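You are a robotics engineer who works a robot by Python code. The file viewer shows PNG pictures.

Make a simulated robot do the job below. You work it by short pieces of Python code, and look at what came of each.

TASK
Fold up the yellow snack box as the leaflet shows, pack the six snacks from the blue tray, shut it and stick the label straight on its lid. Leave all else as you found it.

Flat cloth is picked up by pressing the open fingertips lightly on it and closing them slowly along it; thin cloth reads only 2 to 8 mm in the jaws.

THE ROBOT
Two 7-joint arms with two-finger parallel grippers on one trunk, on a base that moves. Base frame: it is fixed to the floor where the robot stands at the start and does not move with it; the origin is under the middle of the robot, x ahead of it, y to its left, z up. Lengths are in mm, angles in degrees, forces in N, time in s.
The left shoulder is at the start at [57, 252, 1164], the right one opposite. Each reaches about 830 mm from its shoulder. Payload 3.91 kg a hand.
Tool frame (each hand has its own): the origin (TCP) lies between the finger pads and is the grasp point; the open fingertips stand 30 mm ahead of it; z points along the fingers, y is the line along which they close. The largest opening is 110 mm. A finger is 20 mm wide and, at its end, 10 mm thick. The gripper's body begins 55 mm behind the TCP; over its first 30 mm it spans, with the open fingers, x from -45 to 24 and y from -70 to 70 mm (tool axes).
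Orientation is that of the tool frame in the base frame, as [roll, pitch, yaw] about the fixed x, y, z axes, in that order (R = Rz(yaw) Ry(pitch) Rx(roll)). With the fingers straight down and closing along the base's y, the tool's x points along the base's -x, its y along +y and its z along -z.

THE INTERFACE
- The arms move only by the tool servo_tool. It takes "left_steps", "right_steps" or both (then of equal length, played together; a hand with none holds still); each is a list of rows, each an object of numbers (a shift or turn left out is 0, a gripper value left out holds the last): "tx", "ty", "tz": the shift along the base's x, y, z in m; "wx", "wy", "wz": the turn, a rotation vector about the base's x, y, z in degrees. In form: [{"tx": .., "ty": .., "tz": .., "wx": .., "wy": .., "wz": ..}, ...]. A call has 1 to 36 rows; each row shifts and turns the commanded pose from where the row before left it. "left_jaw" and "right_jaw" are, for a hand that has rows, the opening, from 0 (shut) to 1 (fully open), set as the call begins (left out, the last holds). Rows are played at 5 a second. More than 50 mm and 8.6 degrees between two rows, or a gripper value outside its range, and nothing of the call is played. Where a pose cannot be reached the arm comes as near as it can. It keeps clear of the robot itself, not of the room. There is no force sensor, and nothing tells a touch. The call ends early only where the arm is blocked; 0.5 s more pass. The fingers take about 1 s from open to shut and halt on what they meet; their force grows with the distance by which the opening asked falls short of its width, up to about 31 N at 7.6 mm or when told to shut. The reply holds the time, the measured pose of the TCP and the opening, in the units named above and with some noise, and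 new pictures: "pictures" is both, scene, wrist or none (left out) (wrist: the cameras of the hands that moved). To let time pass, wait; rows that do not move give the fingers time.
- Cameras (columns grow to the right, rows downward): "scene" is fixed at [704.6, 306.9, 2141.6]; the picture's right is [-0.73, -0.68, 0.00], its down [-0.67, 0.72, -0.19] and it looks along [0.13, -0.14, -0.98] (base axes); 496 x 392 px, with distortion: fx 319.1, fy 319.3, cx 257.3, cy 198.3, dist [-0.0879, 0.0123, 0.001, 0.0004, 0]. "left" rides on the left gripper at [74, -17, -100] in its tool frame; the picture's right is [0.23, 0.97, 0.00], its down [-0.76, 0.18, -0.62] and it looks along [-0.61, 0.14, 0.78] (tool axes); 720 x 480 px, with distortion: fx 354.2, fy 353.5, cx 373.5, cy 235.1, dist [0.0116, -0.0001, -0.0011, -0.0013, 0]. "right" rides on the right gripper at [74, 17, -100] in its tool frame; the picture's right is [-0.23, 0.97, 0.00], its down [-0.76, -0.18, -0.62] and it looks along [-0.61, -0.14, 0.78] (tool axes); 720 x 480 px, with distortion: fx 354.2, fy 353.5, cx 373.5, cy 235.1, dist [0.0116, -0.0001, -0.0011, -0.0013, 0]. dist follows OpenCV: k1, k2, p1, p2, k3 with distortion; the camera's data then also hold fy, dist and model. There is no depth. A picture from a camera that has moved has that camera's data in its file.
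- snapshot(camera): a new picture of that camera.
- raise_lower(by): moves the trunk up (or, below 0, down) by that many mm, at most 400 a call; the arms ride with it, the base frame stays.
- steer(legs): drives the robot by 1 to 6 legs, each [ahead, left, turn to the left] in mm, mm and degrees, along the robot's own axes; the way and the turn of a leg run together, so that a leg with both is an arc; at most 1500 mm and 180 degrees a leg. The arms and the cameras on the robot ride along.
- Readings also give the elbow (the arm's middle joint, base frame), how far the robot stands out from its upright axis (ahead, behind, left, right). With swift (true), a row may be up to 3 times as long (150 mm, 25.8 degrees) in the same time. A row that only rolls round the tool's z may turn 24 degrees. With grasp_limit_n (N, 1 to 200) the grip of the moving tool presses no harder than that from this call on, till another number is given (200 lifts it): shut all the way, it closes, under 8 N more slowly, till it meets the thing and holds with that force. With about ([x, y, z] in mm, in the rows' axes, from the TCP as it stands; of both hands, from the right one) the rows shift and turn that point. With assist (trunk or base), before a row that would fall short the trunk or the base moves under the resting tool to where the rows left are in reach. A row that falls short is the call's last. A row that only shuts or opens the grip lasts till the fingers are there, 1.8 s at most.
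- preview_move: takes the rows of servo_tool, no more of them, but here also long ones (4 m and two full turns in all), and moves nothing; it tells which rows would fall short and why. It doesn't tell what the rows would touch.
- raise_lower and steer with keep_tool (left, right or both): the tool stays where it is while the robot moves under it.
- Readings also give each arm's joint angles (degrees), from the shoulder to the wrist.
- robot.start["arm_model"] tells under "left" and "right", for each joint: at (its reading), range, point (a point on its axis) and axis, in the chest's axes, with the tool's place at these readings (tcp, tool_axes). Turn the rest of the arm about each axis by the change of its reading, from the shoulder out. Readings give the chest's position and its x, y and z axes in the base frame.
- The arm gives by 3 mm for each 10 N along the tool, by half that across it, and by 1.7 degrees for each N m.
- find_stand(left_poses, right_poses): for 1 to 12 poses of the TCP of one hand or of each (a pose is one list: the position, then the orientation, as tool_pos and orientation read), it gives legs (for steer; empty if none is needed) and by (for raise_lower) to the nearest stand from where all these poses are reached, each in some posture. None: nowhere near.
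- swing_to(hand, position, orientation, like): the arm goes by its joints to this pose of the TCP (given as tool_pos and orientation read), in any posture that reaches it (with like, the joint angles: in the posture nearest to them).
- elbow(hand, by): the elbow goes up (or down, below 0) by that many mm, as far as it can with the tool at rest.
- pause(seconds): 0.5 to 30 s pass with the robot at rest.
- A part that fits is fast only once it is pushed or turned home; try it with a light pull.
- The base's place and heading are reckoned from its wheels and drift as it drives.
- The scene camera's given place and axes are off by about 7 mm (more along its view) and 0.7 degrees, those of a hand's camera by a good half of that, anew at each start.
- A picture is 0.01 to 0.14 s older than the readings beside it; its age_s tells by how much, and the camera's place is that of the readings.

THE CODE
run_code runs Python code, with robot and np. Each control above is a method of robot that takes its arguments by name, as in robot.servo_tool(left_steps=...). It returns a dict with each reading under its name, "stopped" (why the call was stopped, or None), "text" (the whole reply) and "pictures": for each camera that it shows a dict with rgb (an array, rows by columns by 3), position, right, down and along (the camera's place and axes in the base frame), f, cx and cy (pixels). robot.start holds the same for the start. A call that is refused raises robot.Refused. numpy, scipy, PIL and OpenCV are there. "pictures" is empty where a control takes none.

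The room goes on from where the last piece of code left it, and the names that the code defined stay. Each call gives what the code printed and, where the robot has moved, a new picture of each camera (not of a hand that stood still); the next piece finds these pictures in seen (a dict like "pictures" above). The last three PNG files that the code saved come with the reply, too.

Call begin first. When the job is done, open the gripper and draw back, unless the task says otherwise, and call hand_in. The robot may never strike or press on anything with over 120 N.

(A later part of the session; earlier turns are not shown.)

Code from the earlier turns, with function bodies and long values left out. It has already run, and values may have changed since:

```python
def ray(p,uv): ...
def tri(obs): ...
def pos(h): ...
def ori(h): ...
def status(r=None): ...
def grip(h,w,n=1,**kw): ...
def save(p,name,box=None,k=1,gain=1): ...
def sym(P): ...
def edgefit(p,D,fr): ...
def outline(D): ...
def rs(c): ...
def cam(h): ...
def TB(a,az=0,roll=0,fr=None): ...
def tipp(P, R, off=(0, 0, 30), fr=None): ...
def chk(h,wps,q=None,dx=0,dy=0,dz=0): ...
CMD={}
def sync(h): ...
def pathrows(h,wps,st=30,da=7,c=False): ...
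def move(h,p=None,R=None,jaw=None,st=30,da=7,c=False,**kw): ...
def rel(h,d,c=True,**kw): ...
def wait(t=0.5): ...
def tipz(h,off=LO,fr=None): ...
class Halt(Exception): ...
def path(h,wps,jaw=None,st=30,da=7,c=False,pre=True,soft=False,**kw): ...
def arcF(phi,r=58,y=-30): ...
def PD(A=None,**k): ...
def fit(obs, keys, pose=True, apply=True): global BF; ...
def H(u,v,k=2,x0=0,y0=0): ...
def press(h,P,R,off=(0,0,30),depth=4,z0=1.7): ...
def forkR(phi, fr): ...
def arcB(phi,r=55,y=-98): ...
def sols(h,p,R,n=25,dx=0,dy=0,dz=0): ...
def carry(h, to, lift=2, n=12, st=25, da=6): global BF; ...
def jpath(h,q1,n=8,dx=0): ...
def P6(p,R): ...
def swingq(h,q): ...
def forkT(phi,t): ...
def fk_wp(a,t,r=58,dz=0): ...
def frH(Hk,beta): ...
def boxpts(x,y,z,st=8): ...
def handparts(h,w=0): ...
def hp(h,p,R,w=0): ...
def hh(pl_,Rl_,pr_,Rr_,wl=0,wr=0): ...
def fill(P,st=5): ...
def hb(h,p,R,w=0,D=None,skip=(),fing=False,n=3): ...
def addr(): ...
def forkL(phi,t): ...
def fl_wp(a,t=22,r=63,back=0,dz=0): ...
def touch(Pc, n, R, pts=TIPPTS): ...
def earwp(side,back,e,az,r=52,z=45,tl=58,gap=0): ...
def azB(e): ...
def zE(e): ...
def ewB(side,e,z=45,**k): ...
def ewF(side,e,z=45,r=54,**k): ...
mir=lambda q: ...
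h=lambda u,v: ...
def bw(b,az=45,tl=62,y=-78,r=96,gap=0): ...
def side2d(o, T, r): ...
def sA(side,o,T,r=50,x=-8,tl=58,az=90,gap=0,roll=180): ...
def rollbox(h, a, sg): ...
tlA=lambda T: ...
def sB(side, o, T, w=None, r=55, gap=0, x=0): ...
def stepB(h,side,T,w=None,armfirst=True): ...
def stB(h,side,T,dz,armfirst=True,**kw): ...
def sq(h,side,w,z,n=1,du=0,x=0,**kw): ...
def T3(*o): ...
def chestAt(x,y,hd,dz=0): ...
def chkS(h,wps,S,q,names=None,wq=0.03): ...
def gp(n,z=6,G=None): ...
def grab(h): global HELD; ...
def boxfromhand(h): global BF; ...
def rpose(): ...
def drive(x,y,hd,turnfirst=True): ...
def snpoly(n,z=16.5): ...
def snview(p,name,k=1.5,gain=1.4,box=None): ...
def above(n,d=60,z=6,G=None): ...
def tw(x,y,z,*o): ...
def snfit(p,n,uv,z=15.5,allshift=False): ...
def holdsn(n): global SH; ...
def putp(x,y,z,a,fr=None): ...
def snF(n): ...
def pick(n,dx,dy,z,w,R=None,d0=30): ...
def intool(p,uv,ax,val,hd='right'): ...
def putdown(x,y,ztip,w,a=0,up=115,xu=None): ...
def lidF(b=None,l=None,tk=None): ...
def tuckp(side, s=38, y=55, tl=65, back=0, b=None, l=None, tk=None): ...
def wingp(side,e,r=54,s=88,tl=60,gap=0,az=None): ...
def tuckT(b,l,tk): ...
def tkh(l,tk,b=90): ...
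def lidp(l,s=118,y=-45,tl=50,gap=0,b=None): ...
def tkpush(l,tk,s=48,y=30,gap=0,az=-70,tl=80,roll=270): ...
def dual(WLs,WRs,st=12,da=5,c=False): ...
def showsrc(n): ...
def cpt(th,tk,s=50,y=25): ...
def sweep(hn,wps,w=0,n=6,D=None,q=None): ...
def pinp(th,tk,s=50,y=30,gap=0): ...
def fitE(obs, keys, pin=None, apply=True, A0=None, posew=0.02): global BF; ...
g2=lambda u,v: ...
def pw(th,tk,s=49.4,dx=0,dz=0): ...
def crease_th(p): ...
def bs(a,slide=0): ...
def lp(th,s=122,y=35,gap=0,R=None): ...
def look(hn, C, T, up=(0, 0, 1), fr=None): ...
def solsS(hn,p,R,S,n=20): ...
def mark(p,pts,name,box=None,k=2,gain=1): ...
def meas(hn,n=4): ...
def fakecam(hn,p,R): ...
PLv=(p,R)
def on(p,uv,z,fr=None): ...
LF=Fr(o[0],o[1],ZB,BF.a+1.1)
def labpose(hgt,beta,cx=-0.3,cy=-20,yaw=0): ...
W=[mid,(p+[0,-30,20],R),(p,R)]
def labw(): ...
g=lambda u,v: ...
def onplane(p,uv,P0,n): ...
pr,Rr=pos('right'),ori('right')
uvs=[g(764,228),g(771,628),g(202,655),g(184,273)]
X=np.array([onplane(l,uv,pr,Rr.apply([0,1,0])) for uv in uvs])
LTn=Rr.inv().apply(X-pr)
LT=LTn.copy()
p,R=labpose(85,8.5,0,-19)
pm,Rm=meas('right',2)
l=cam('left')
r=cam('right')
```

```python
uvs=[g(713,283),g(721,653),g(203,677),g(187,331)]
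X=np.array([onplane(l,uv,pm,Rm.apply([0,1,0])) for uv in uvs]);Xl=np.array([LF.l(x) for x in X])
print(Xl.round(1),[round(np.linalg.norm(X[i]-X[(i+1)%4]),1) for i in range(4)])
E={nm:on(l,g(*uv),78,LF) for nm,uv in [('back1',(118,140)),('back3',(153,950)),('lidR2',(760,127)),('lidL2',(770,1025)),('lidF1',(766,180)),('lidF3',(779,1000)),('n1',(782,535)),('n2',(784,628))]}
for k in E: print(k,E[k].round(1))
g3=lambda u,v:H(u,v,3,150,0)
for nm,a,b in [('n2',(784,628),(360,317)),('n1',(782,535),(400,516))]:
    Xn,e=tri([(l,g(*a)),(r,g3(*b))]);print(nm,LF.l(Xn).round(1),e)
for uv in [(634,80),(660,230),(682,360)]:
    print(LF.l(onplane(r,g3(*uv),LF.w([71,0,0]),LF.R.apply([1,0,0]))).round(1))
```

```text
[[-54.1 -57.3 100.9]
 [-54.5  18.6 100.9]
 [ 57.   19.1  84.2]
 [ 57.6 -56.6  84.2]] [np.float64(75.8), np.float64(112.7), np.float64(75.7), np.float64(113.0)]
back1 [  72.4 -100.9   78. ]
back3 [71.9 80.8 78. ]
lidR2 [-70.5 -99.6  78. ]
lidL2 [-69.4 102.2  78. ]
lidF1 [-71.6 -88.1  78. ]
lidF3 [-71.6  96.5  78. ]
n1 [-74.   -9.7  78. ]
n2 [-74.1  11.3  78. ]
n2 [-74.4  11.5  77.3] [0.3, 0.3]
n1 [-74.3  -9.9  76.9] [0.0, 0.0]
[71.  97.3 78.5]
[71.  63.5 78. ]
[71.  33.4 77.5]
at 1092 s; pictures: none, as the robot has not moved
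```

```python
rel('right',[0,0,-5.8],st=2)
pm,Rm=meas('right',2)
print(np.array([LF.l(pm+Rm.apply(x)) for x in LT]).round(1))
l=cam('left');r=cam('right')
mark(l,labw(),'l.png',box=(250,0,560,300),k=3.5)
mark(r,labw(),'r.png',box=(150,0,520,320),k=3)
RQ=TB(30,-90,180,LF)
def lq(x,y,z): return (tipp([x,y,z],RQ,(-9.3,0,30),LF),RQ)
W=[lq(52,-19,130),lq(52,-19,80)]
print(RQ.as_matrix().round(2));chk('left',W);print(hh(*W[1],pm,Rm,0,0))
```

```text
[[-55.5 -56.4  95. ]
 [-55.5  19.6  94.9]
 [ 56.2  20.4  78.3]
 [ 56.7 -55.5  78.3]]
[[ 0.  -1.   0. ]
 [-0.9 -0.  -0.5]
 [ 0.5  0.  -0.9]]
l [ 99.   0. -74.  36. 103. -84. 122.] err 0.1 0.0 elbow [ 444.  512. 1271.] wrist [ 725.  392. 1318.]
l [ 94.   1. -75.  38. 101. -80. 121.] err 0.1 0.0 elbow [ 444.  517. 1242.] wrist [ 725.  392. 1268.]
(64, 'body', 'fing')
at 1095 s; pictures: scene, right, l.png, r.png
```

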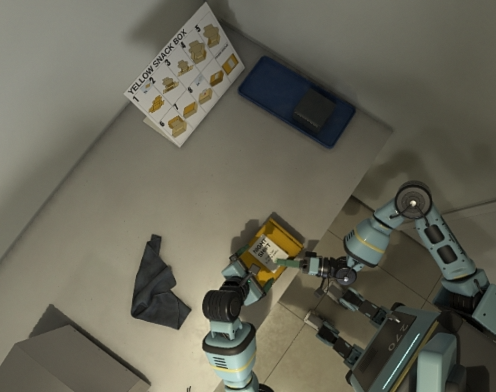

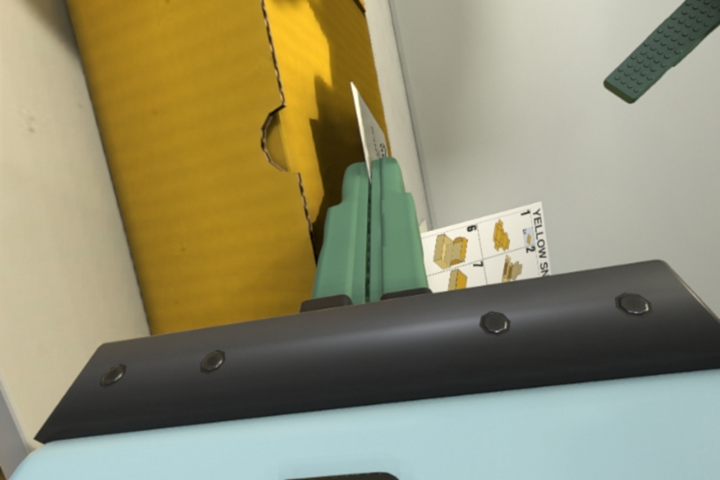

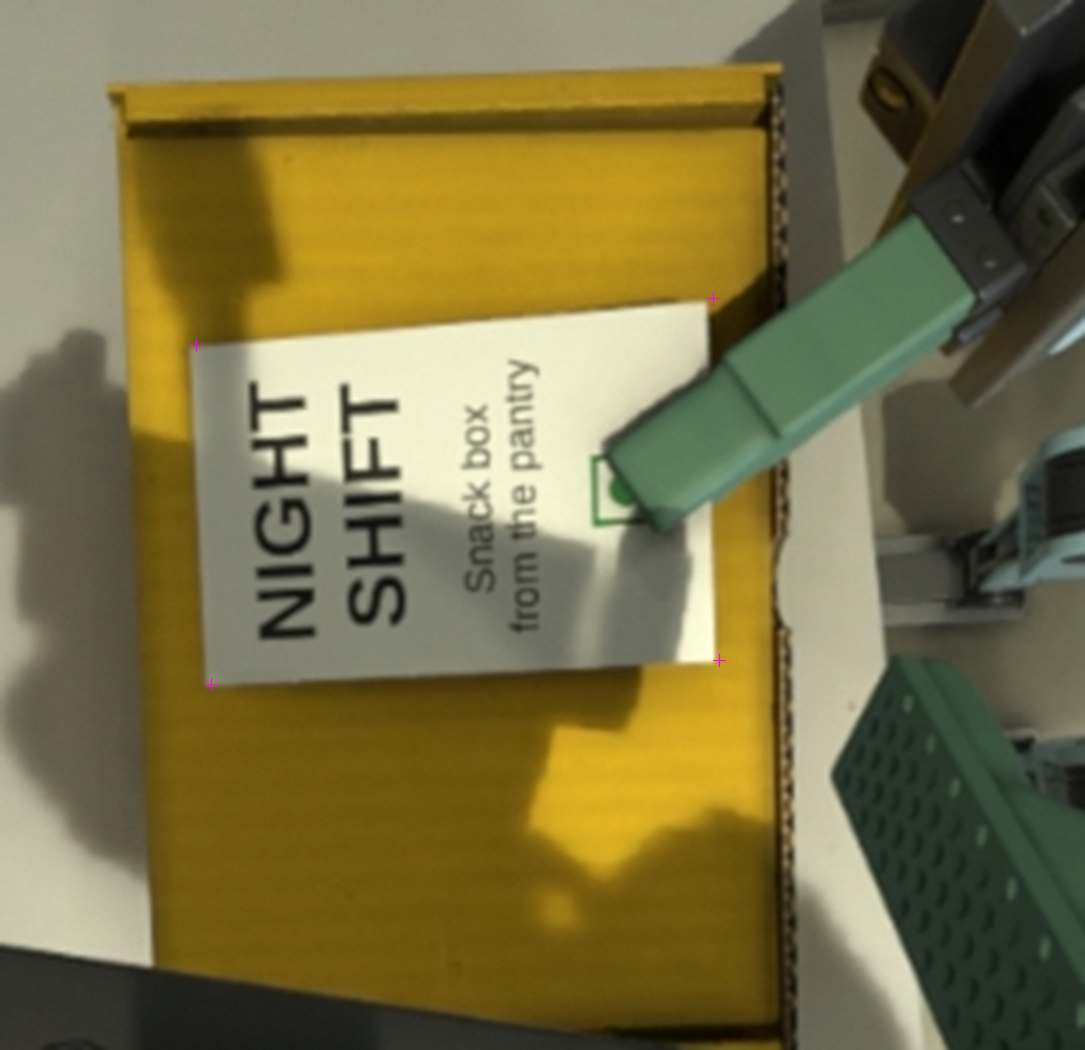

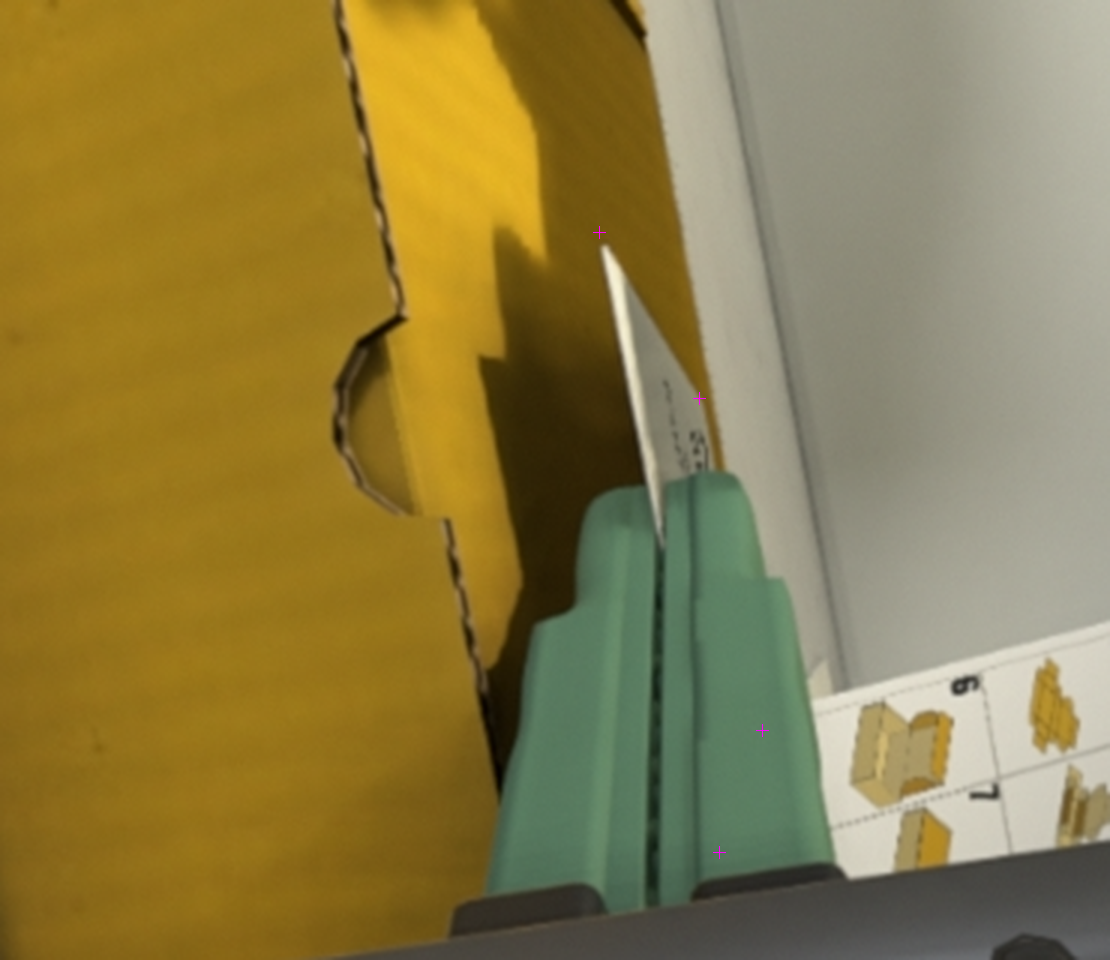

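```python
grip('left',0)
sync('left')
path('left',[lq(50,-19,140),lq(50,-19,95)],st=25)
sync('left');move('left',*lq(50,-19,88),c=True,st=5)
pm,Rm=meas('right',2)
print(np.array([LF.l(pm+Rm.apply(x)) for x in LT]).round(1));print(LF.l(pos('left')+ori('left').apply([-9.3,0,30])))
l=cam('left');r=cam('right')
mark(l,labw(),'l.png',box=(150,0,620,330),k=2.3)
mark(r,labw(),'r.png',box=(150,0,520,320),k=3)
```

```text
[[-55.7 -56.4  95.1]
 [-55.6  19.6  95. ]
 [ 56.1  20.4  78.4]
 [ 56.6 -55.5  78.4]]
[ 49.5 -18.5  89.6]
at 1100 s; pictures: scene, left, l.png, r.png
```

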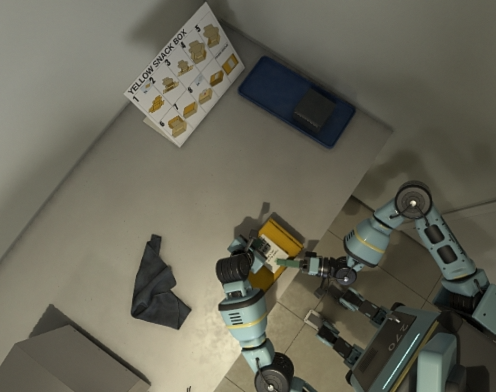

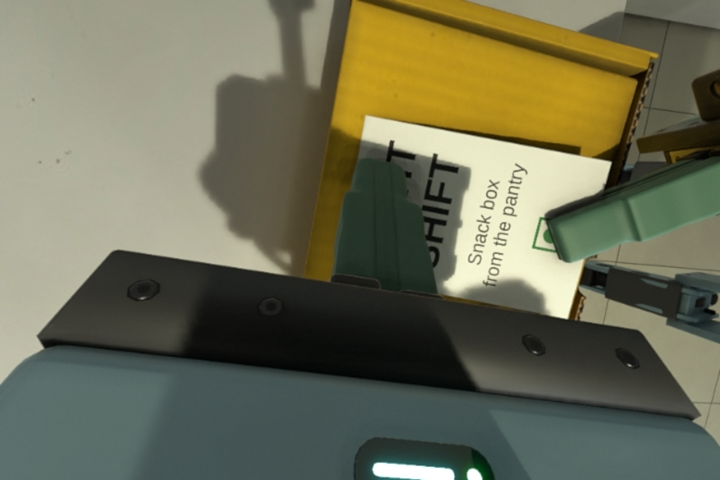

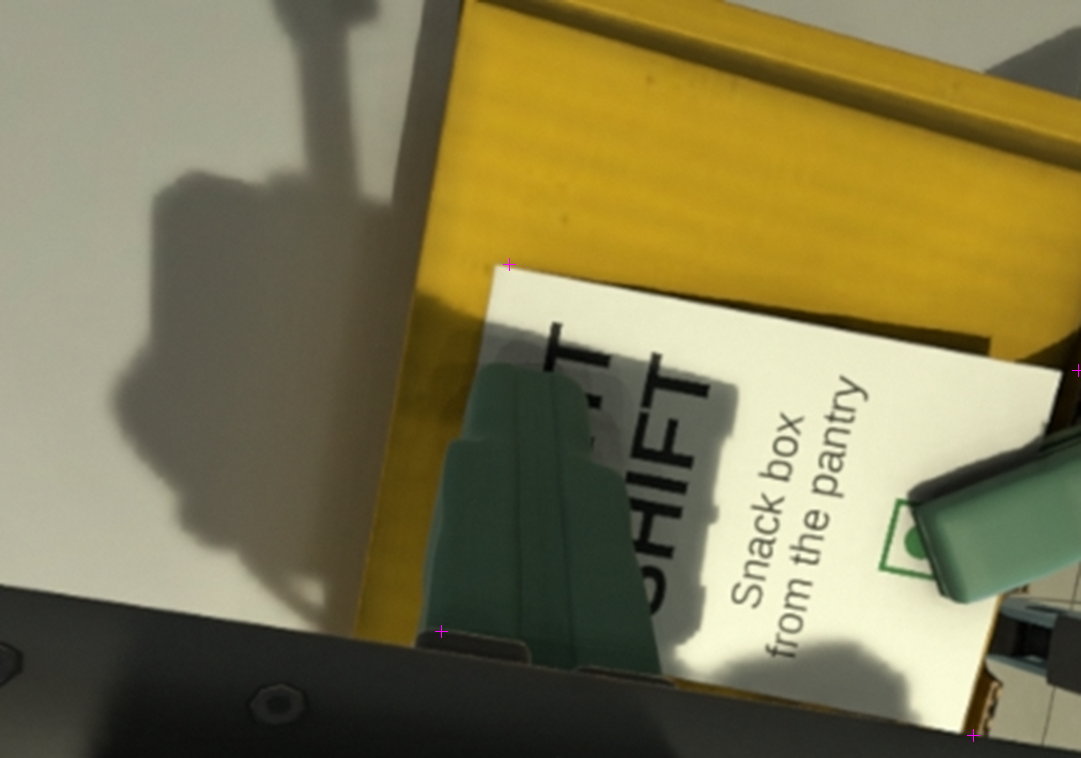

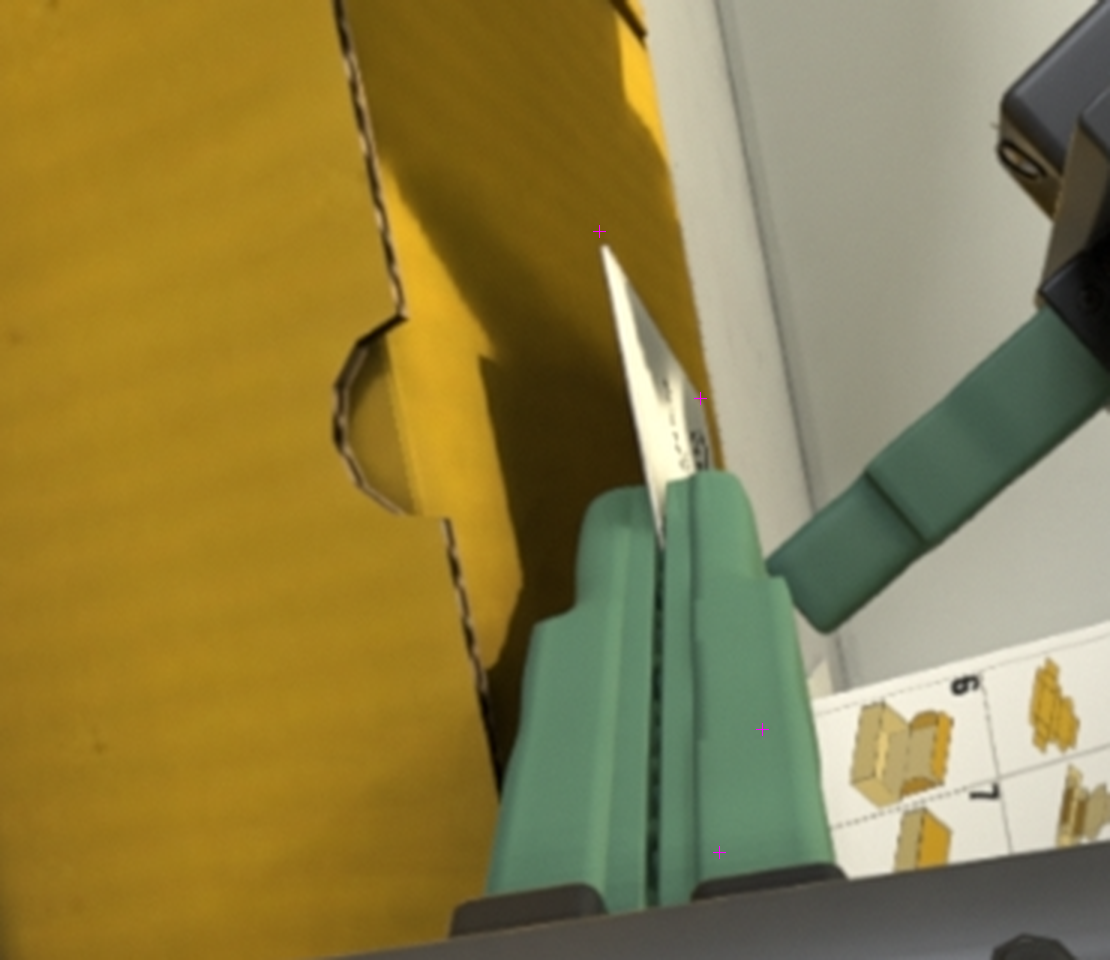

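```python
rel('left',[0,0,-11],st=3)
wait(0.5);print(LF.l(pos('left')+ori('left').apply([-9.3,0,30])).round(1),LF.l(CMD['left'][0]+CMD['left'][1].apply([-9.3,0,30])).round(1))
l=cam('left');save(l,'l0.png',box=(150,0,620,330),k=2.3)
r=cam('right');save(r,'r.png',box=(250,50,520,320),k=3)
```

```text
[ 49.4 -18.4  80.2] [ 50. -19.  77.]
at 1103 s; pictures: scene, left, l0.png, r.png
```

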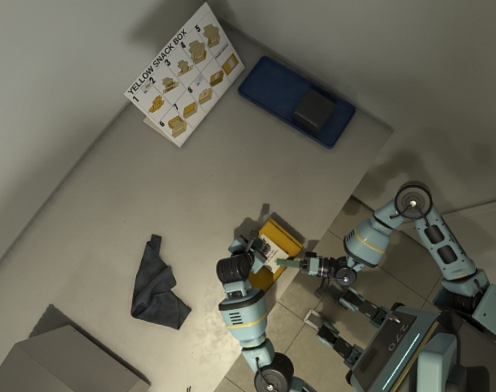

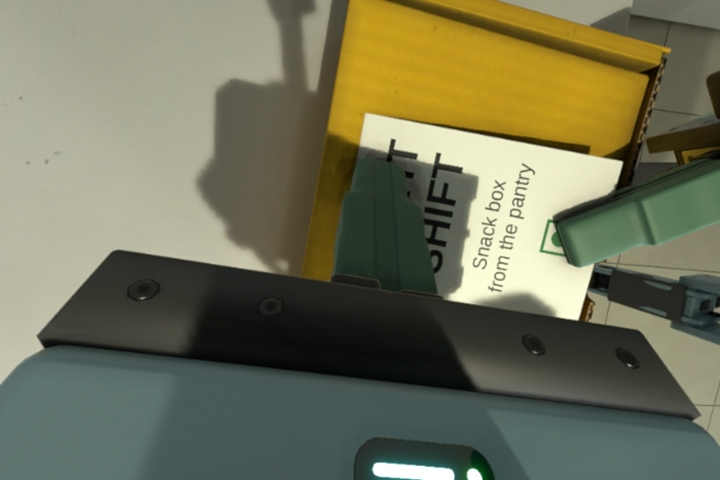

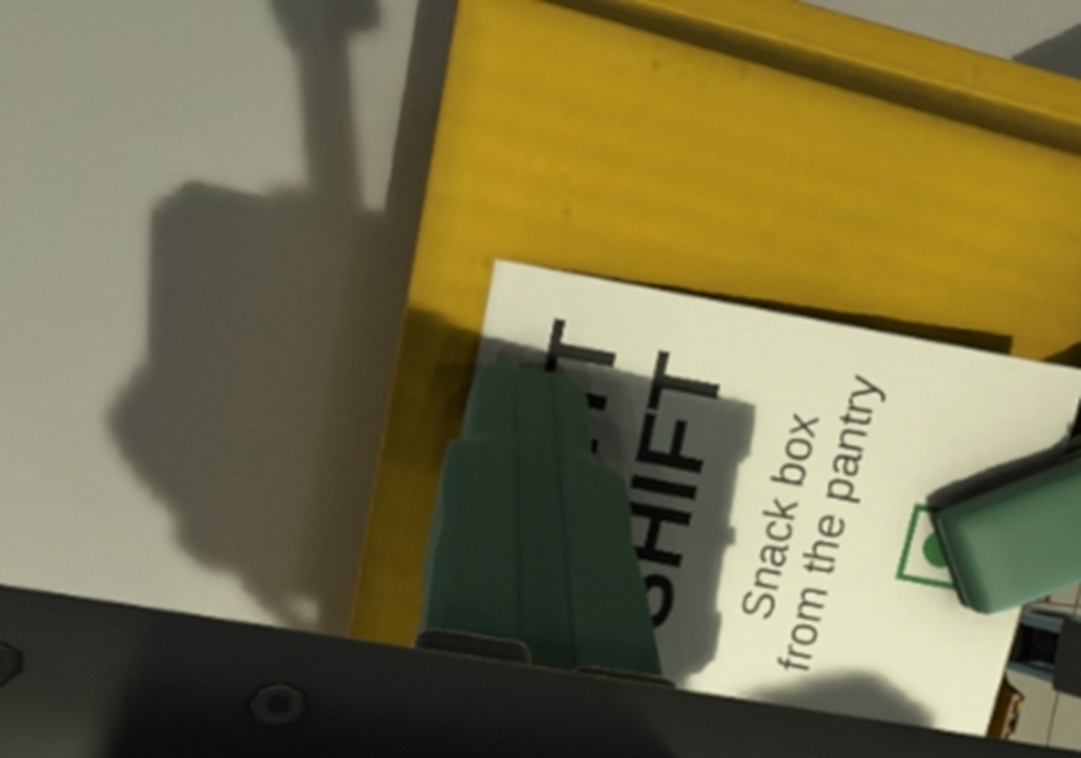

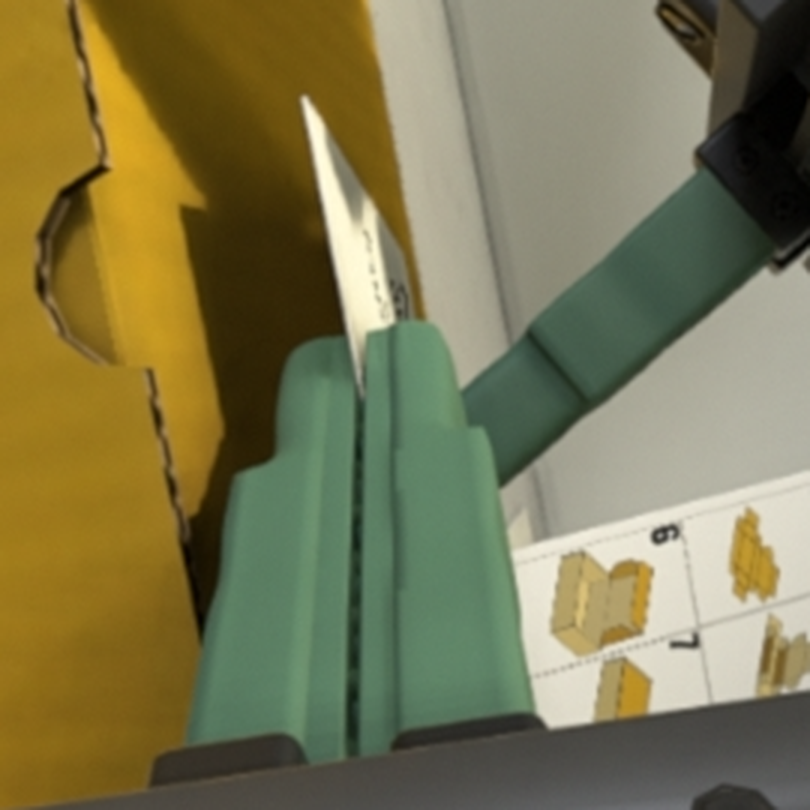

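```python
rel('left',[0,0,-1])
grip('right',6)
l=cam('left');save(l,'l0.png',box=(250,0,720,330),k=2.3)
rel('right',LF.R.apply([-30,0,3]),st=4)
print(LF.l(pos('left')+ori('left').apply([-9.3,0,30])).round(1))
l=cam('left');save(l,'l.png',box=(250,0,720,330),k=2.3)
r=cam('right');save(r,'r.png',box=(150,0,520,320),k=3)
```

```text
left off by [-0.9  0.6  4.3]
[ 49.4 -17.4  78.8]
at 1108 s; pictures: scene, right, l0.png, l.png, r.png
```

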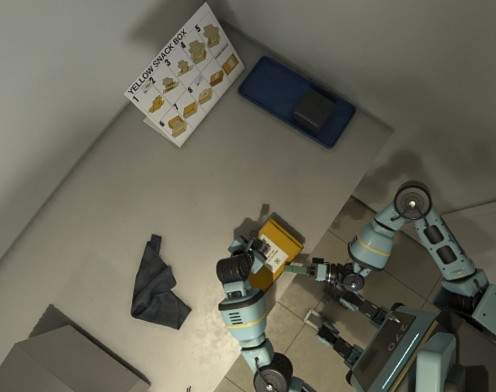

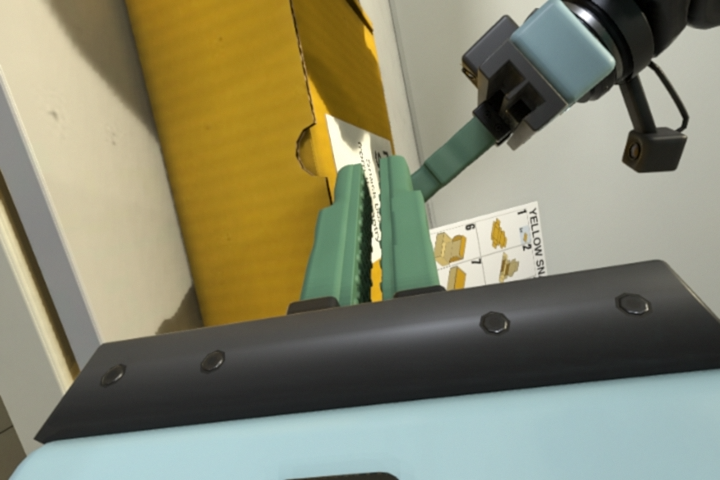

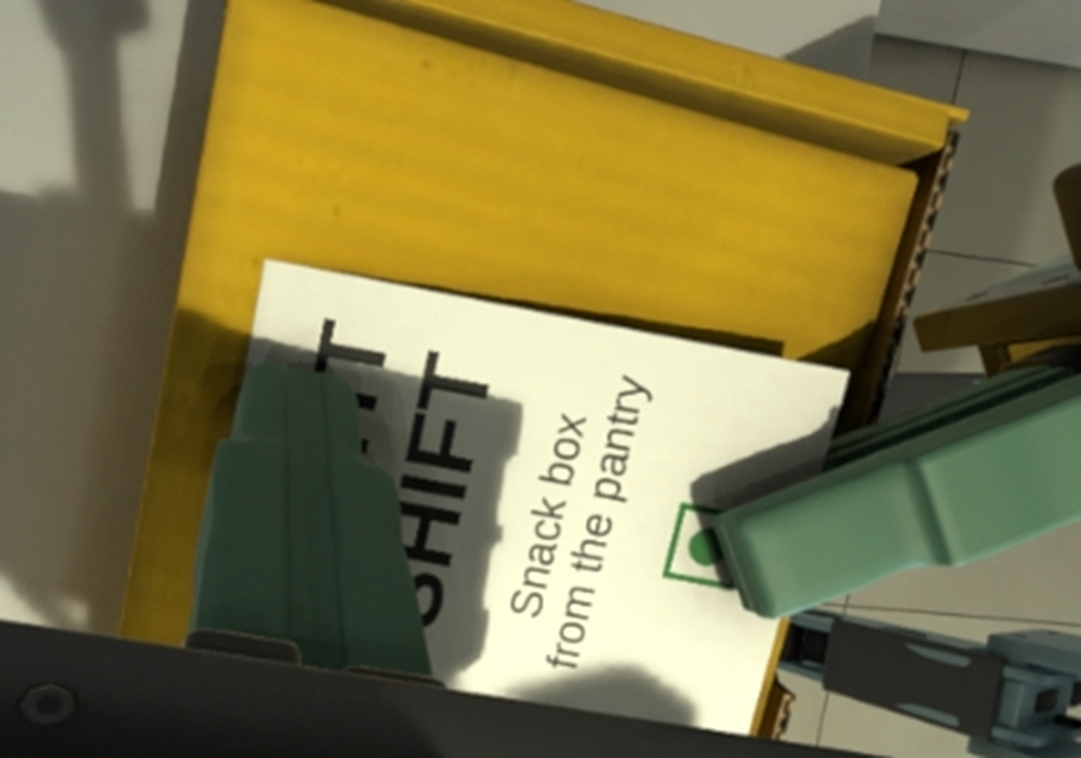

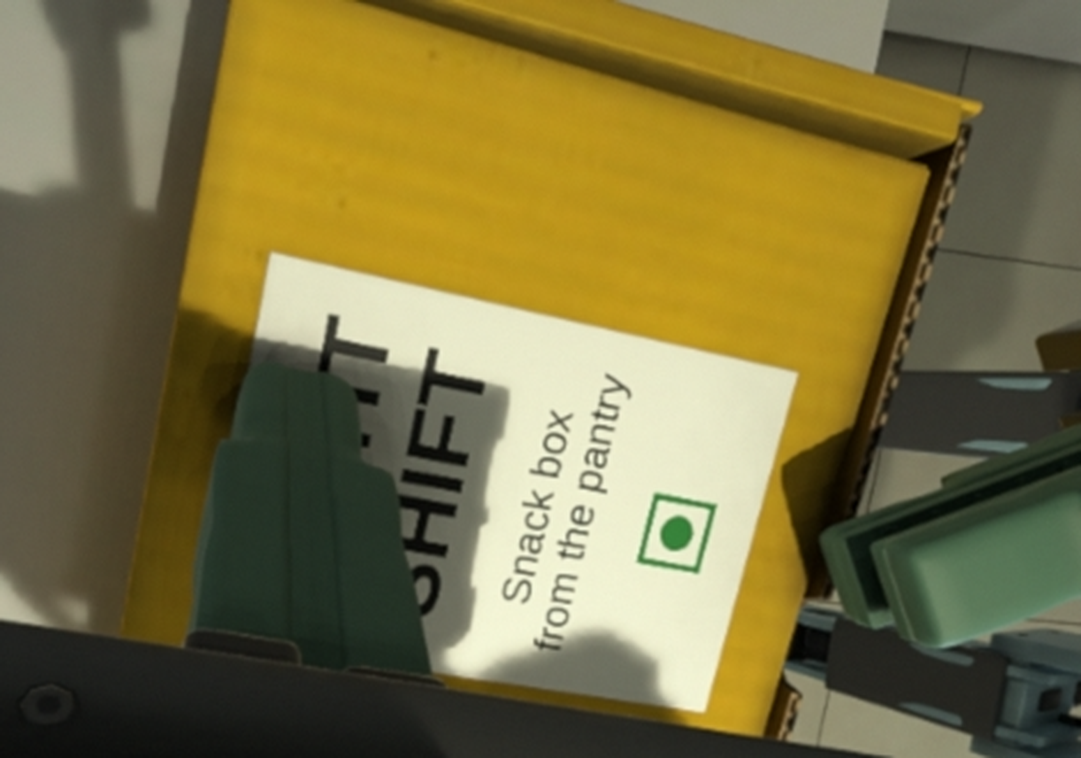

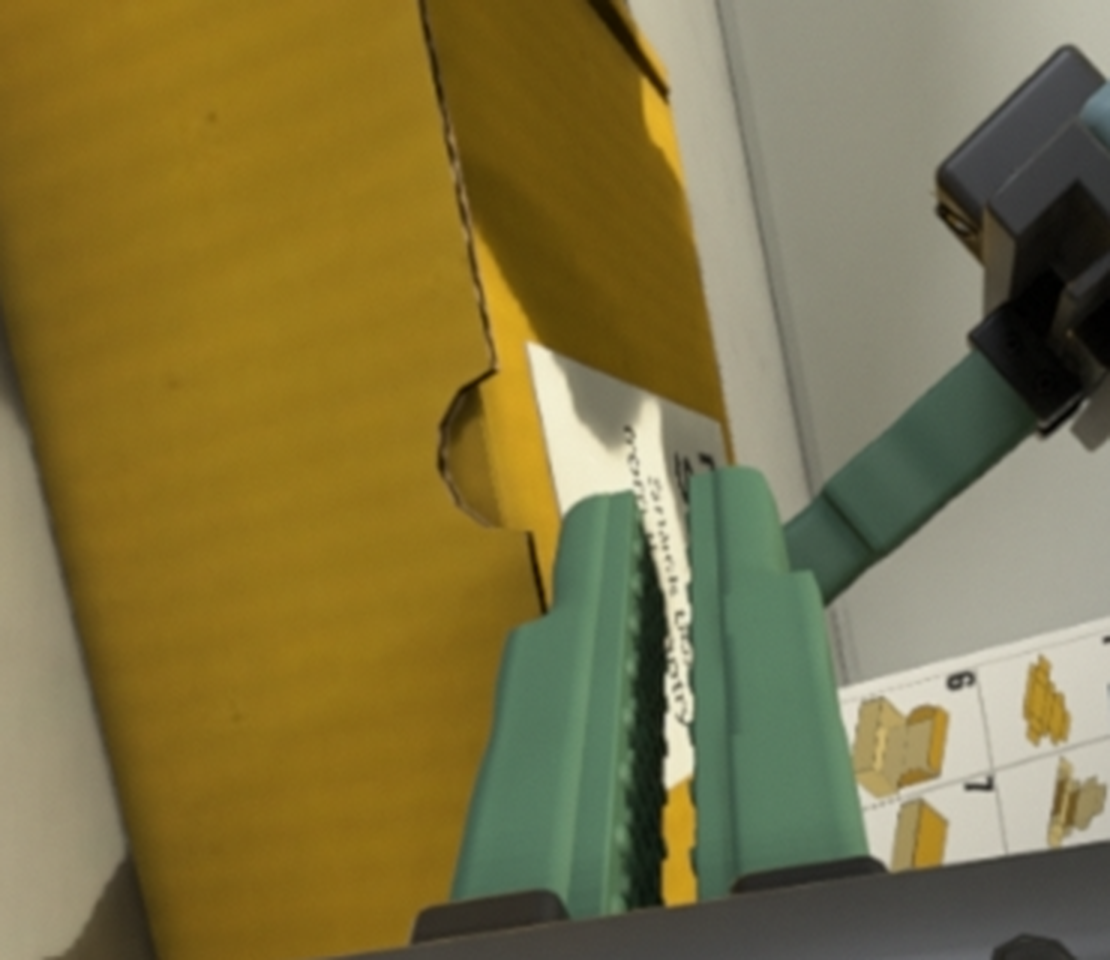

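```python
rel('right',LF.R.apply([-25,-60,50]),st=20)
rel('left',[0,0,12],st=4)
path('left',[lq(45,-10,150),PLv],st=30)
grip('left',110)
l=cam('left');save(l,'l.png',box=(250,0,560,300),k=3.5)
```

```text
at 1113 s; pictures: scene, right, left, l.png
```

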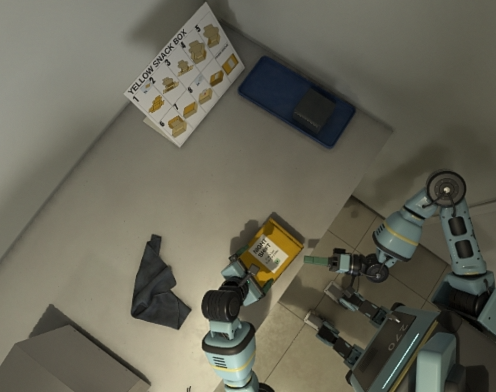

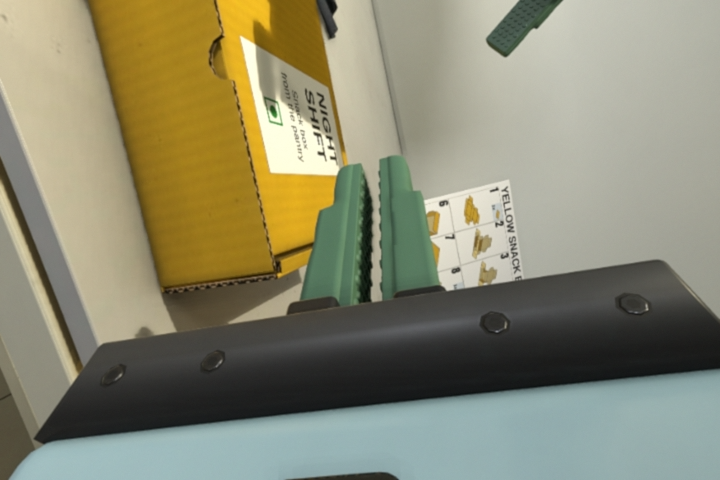

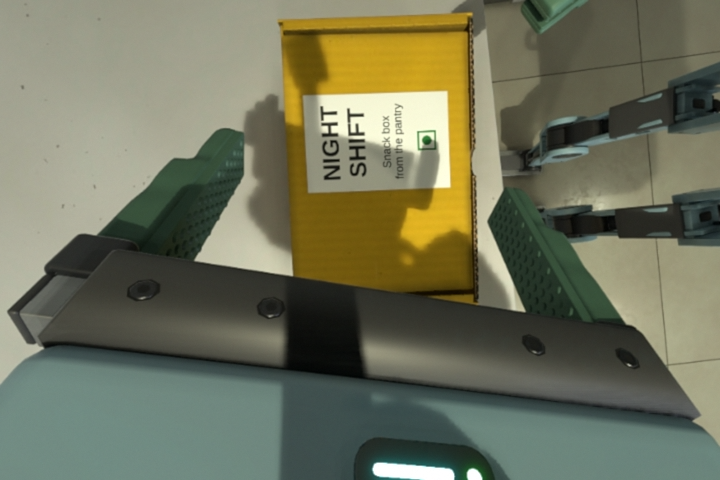

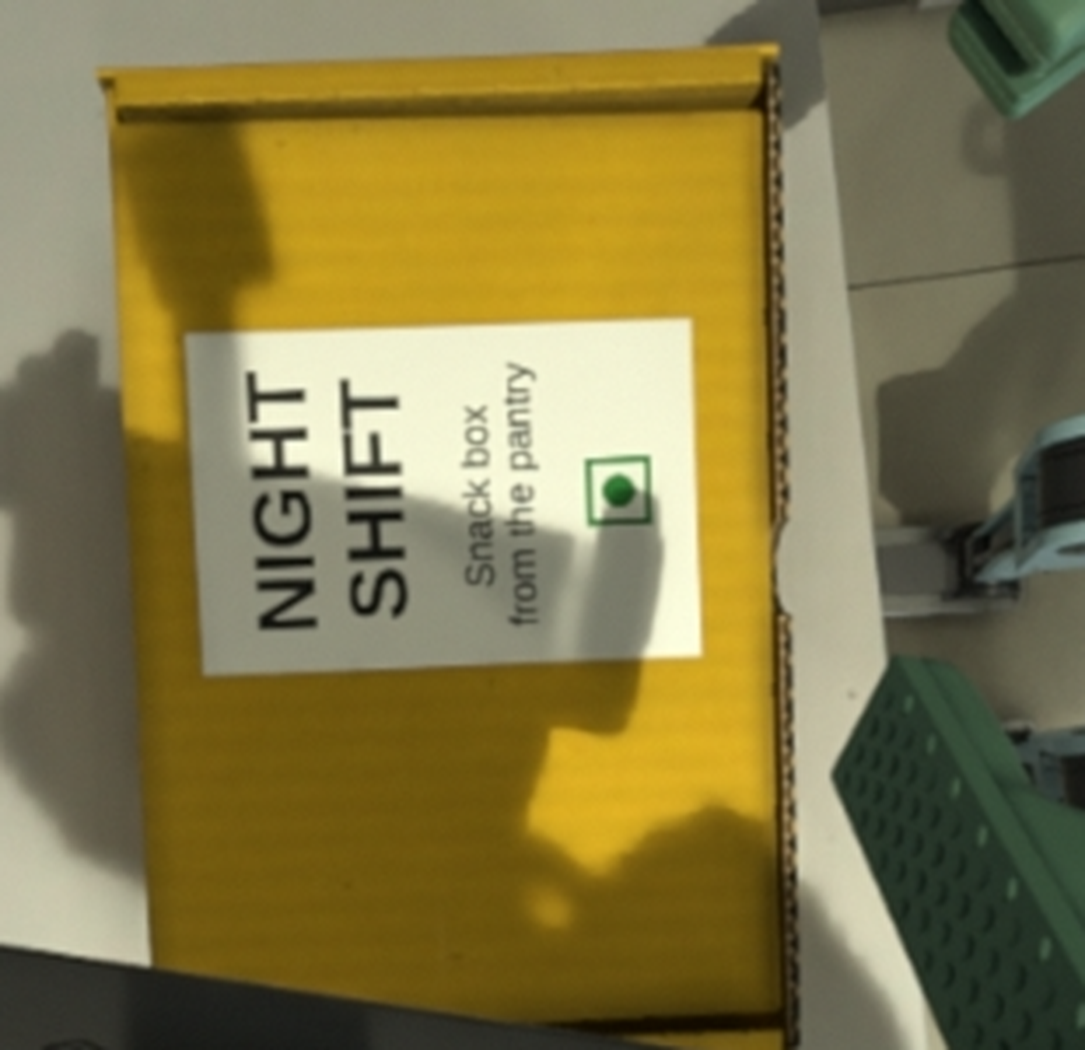

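```python
for nm,uv in [('bl',(691,318)),('br',(702,656)),('tr',(203,675)),('tl',(185,335)),('back1',(110,130)),('back3',(151,950)),('lidF1',(763,180)),('lidF3',(783,1000)),('n1',(782,520)),('n2',(785,614))]:
    print(nm,on(l,g(*uv),77.5,LF).round(1))
grip('left',0)
sync('left')
path('left',[lq(0,-19,130),lq(0,-19,90)],st=30,c=True)
def zl(x): return 77.3+0.02*x+0.6
first=True
for x,y in [(0,-19),(0,8),(42,8),(42,-19),(42,-46),(0,-46),(-42,-46),(-42,-19),(-42,8)]:
    move('left',*lq(x,y,zl(x)+7),st=20,c=True)
    z0=LF.l(pos('left')+ori('left').apply([-9.3,0,30]))[2]-(zl(x)+7)
    rel('left',[0,0,-10.5-z0],st=4)
    wait(0.8)
    print(x,y,'free offset %.1f'%z0,LF.l(pos('left')+ori('left').apply([-9.3,0,30])).round(1),'cmd z %.1f'%(LF.l(CMD['left'][0]+CMD['left'][1].apply([-9.3,0,30]))[2]+z0))
    rel('left',[0,0,10.5+z0],st=6)
r=cam('right');save(r,'r.png',box=(50,0,450,320),k=2.5)
```

```text
bl [-54.1 -55.5  77.5]
br [-54.7  19.9  77.5]
tr [58.6 20.2 77.5]
tl [ 59.2 -55.7  77.5]
back1 [  73.6 -100.7   77.5]
back3 [73.3 82.6 77.5]
lidF1 [-70.9 -84.9  77.5]
lidF3 [-71.3  99.4  77.5]
n1 [-73.5 -10.   77.5]
n2 [-73.8  11.1  77.5]
0 -19 free offset 2.6 [ -0.7 -20.   75.2] cmd z 74.4
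0 8 free offset 0.9 [-2.   7.1 75.5] cmd z 74.4
left off by [ 0.1 -0.1  4. ]
42 8 free offset 1.8 [42.   7.8 77.3] cmd z 75.2
left off by [-1.  -2.4  3.2]
left off by [-0.8 -1.1  6.5]
42 -19 free offset 3.2 [ 41.2 -20.2  78.6] cmd z 75.2
left off by [-1.6 -2.2  3. ]
left off by [-2.1 -2.5  5.9]
42 -46 free offset 2.9 [ 39.7 -48.4  78. ] cmd z 75.2
left off by [-2.  -1.7  4.1]
0 -46 free offset 0.8 [ -2.2 -47.7  77.6] cmd z 74.4
-42 -46 free offset 0.9 [-42.2 -47.   74.5] cmd z 73.6
-42 -19 free offset 1.7 [-42.8 -20.2  75.4] cmd z 73.6
-42 8 free offset 1.9 [-43.6   6.3  74.7] cmd z 73.6
at 1149 s; pictures: scene, left, r.png
```

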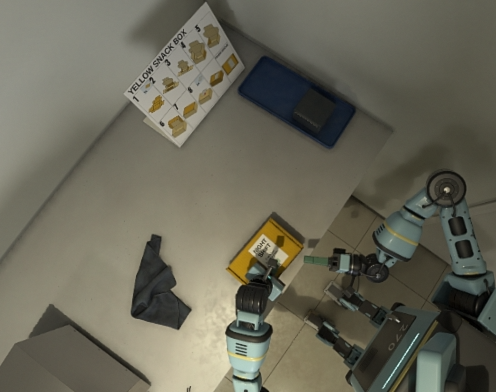

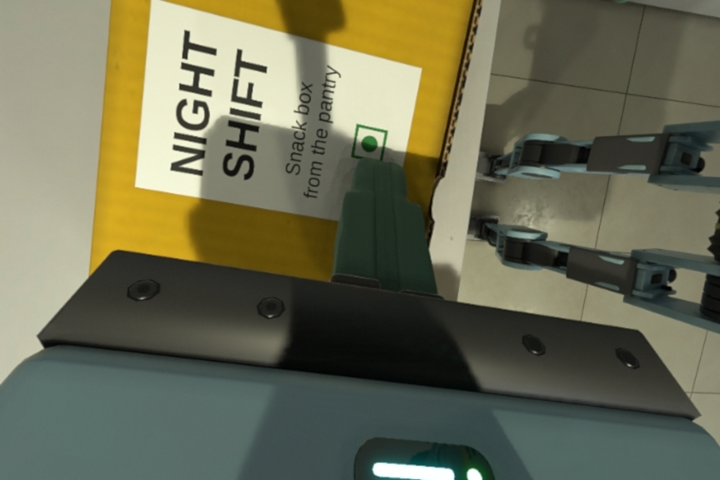

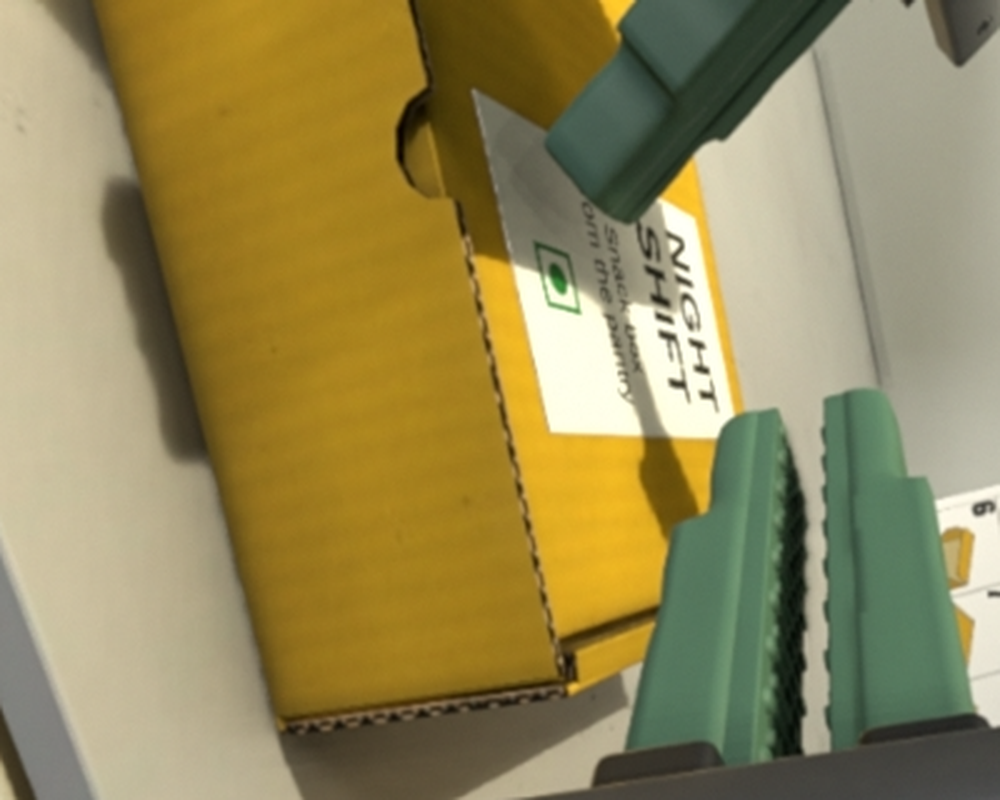

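```python
for x,y,ov in [(-30,-19,7),(0,-19,7),(28,-19,5.5)]:
    move('left',*lq(x,y,zl(x)+7),st=20,c=True)
    z0=LF.l(pos('left')+ori('left').apply([-9.3,0,30]))[2]-(zl(x)+7)
    rel('left',[0,0,-7-ov-z0],st=4)
    wait(1.5)
    print(x,y,'free offset %.1f'%z0,LF.l(pos('left')+ori('left').apply([-9.3,0,30])).round(1),'cmd z %.1f'%(LF.l(CMD['left'][0]+CMD['left'][1].apply([-9.3,0,30]))[2]+z0))
    rel('left',[0,0,7+ov+z0],st=6)
move('left',*lq(-10,0,zl(0)+8),st=20,c=True)
grip('right',0)
RS=TB(72,25,90,LF)
def rs(x,y=-15,z=62): return (tipp([x,y,z],RS,(0,0,30),LF),RS)
W=[rs(-115,-40,90),rs(-92)]
sweep('right',W,0,2);print(hh(pos('left'),ori('left'),*W[-1],0,0))
```

```text
left off by [-0.3 -0.2  5.2]
-30 -19 free offset 0.2 [-30.3 -19.1  75.2] cmd z 70.3
left off by [-0.8 -0.4  6.3]
0 -19 free offset 0.4 [ -0.9 -19.5  76.7] cmd z 70.9
left off by [-2.1 -1.4  7.7]
28 -19 free offset 1.8 [ 25.8 -20.3  78.9] cmd z 73.0
[ 550.  230. 1117.] [(41, 'fing', 'f'), (43, 'fing', 'l')]
[ 538.  250. 1092.] [(38, 'fing', 'f'), (40, 'fing', 'l')]
[ 549.  263. 1078.] [(23, 'fing', 'f'), (25, 'fing', 'l')]
[ 560.  276. 1064.] [(10, 'fing', 'f'), (11, 'fing', 't')]
r [ 112.   23. -127.  138.    2.  -84. -149.] err 0.2 0.0 elbow [ 488.  -70. 1314.] wrist [ 377.  167. 1150.]
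r [ 108.   19. -127.  129.    0.  -82. -149.] err 0.1 0.0 elbow [ 496.  -48. 1290.] wrist [ 399.  193. 1122.]
(69, 'fing', 'fing')
at 1166 s; pictures: scene, right, left
```

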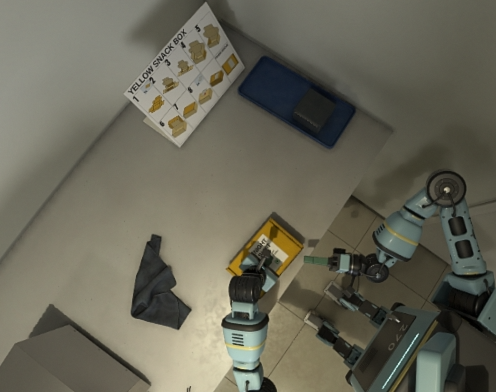

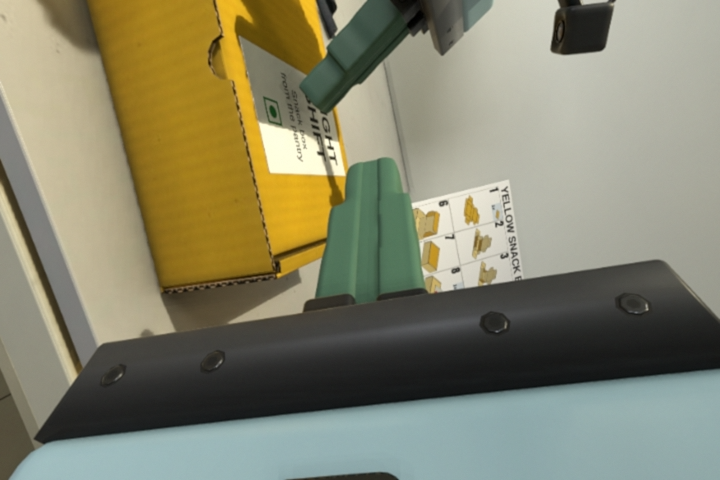

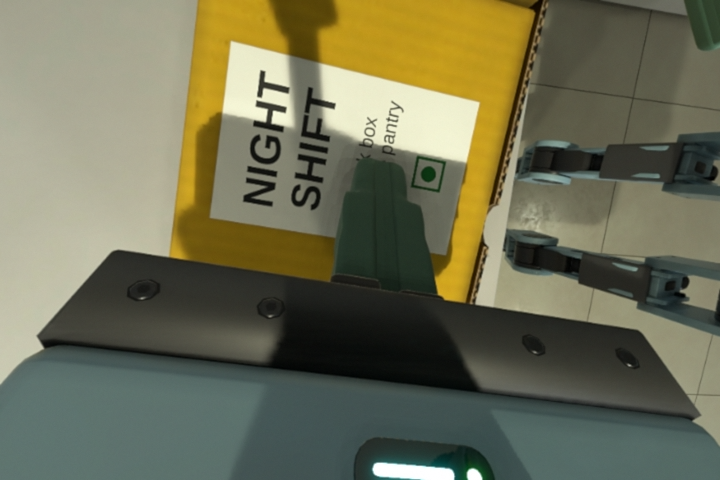

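```python
path('right',W,st=20);sync('right')
move('right',*rs(-82.5,-15),st=4,c=True)
move('left',*lq(-10,-15,83),st=10,c=True)
l0=cam('left')
z0=LF.l(pos('left')+ori('left').apply([-9.3,0,30]))[2]
rel('left',[0,0,75.3-z0],st=4);wait(0.5)
a0=LF.l(pos('left')+ori('left').apply([-9.3,0,30]))
rel('left',LF.R.apply([-7,0,0]),st=2)
a1=LF.l(pos('left')+ori('left').apply([-9.3,0,30]));print(a0,a1)
rel('left',[0,0,z0-75.3],st=4)
rel('left',LF.R.apply([7,0,0]),st=7)
l1=cam('left')
save(l0,'l0.png',box=(150,0,600,300),k=2.4);save(l1,'l.png',box=(150,0,600,300),k=2.4)
```

```text
[-11.6 -16.6  76.4] [-16.3 -16.8  76.7]
at 1175 s; pictures: scene, right, left, l0.png, l.png
```

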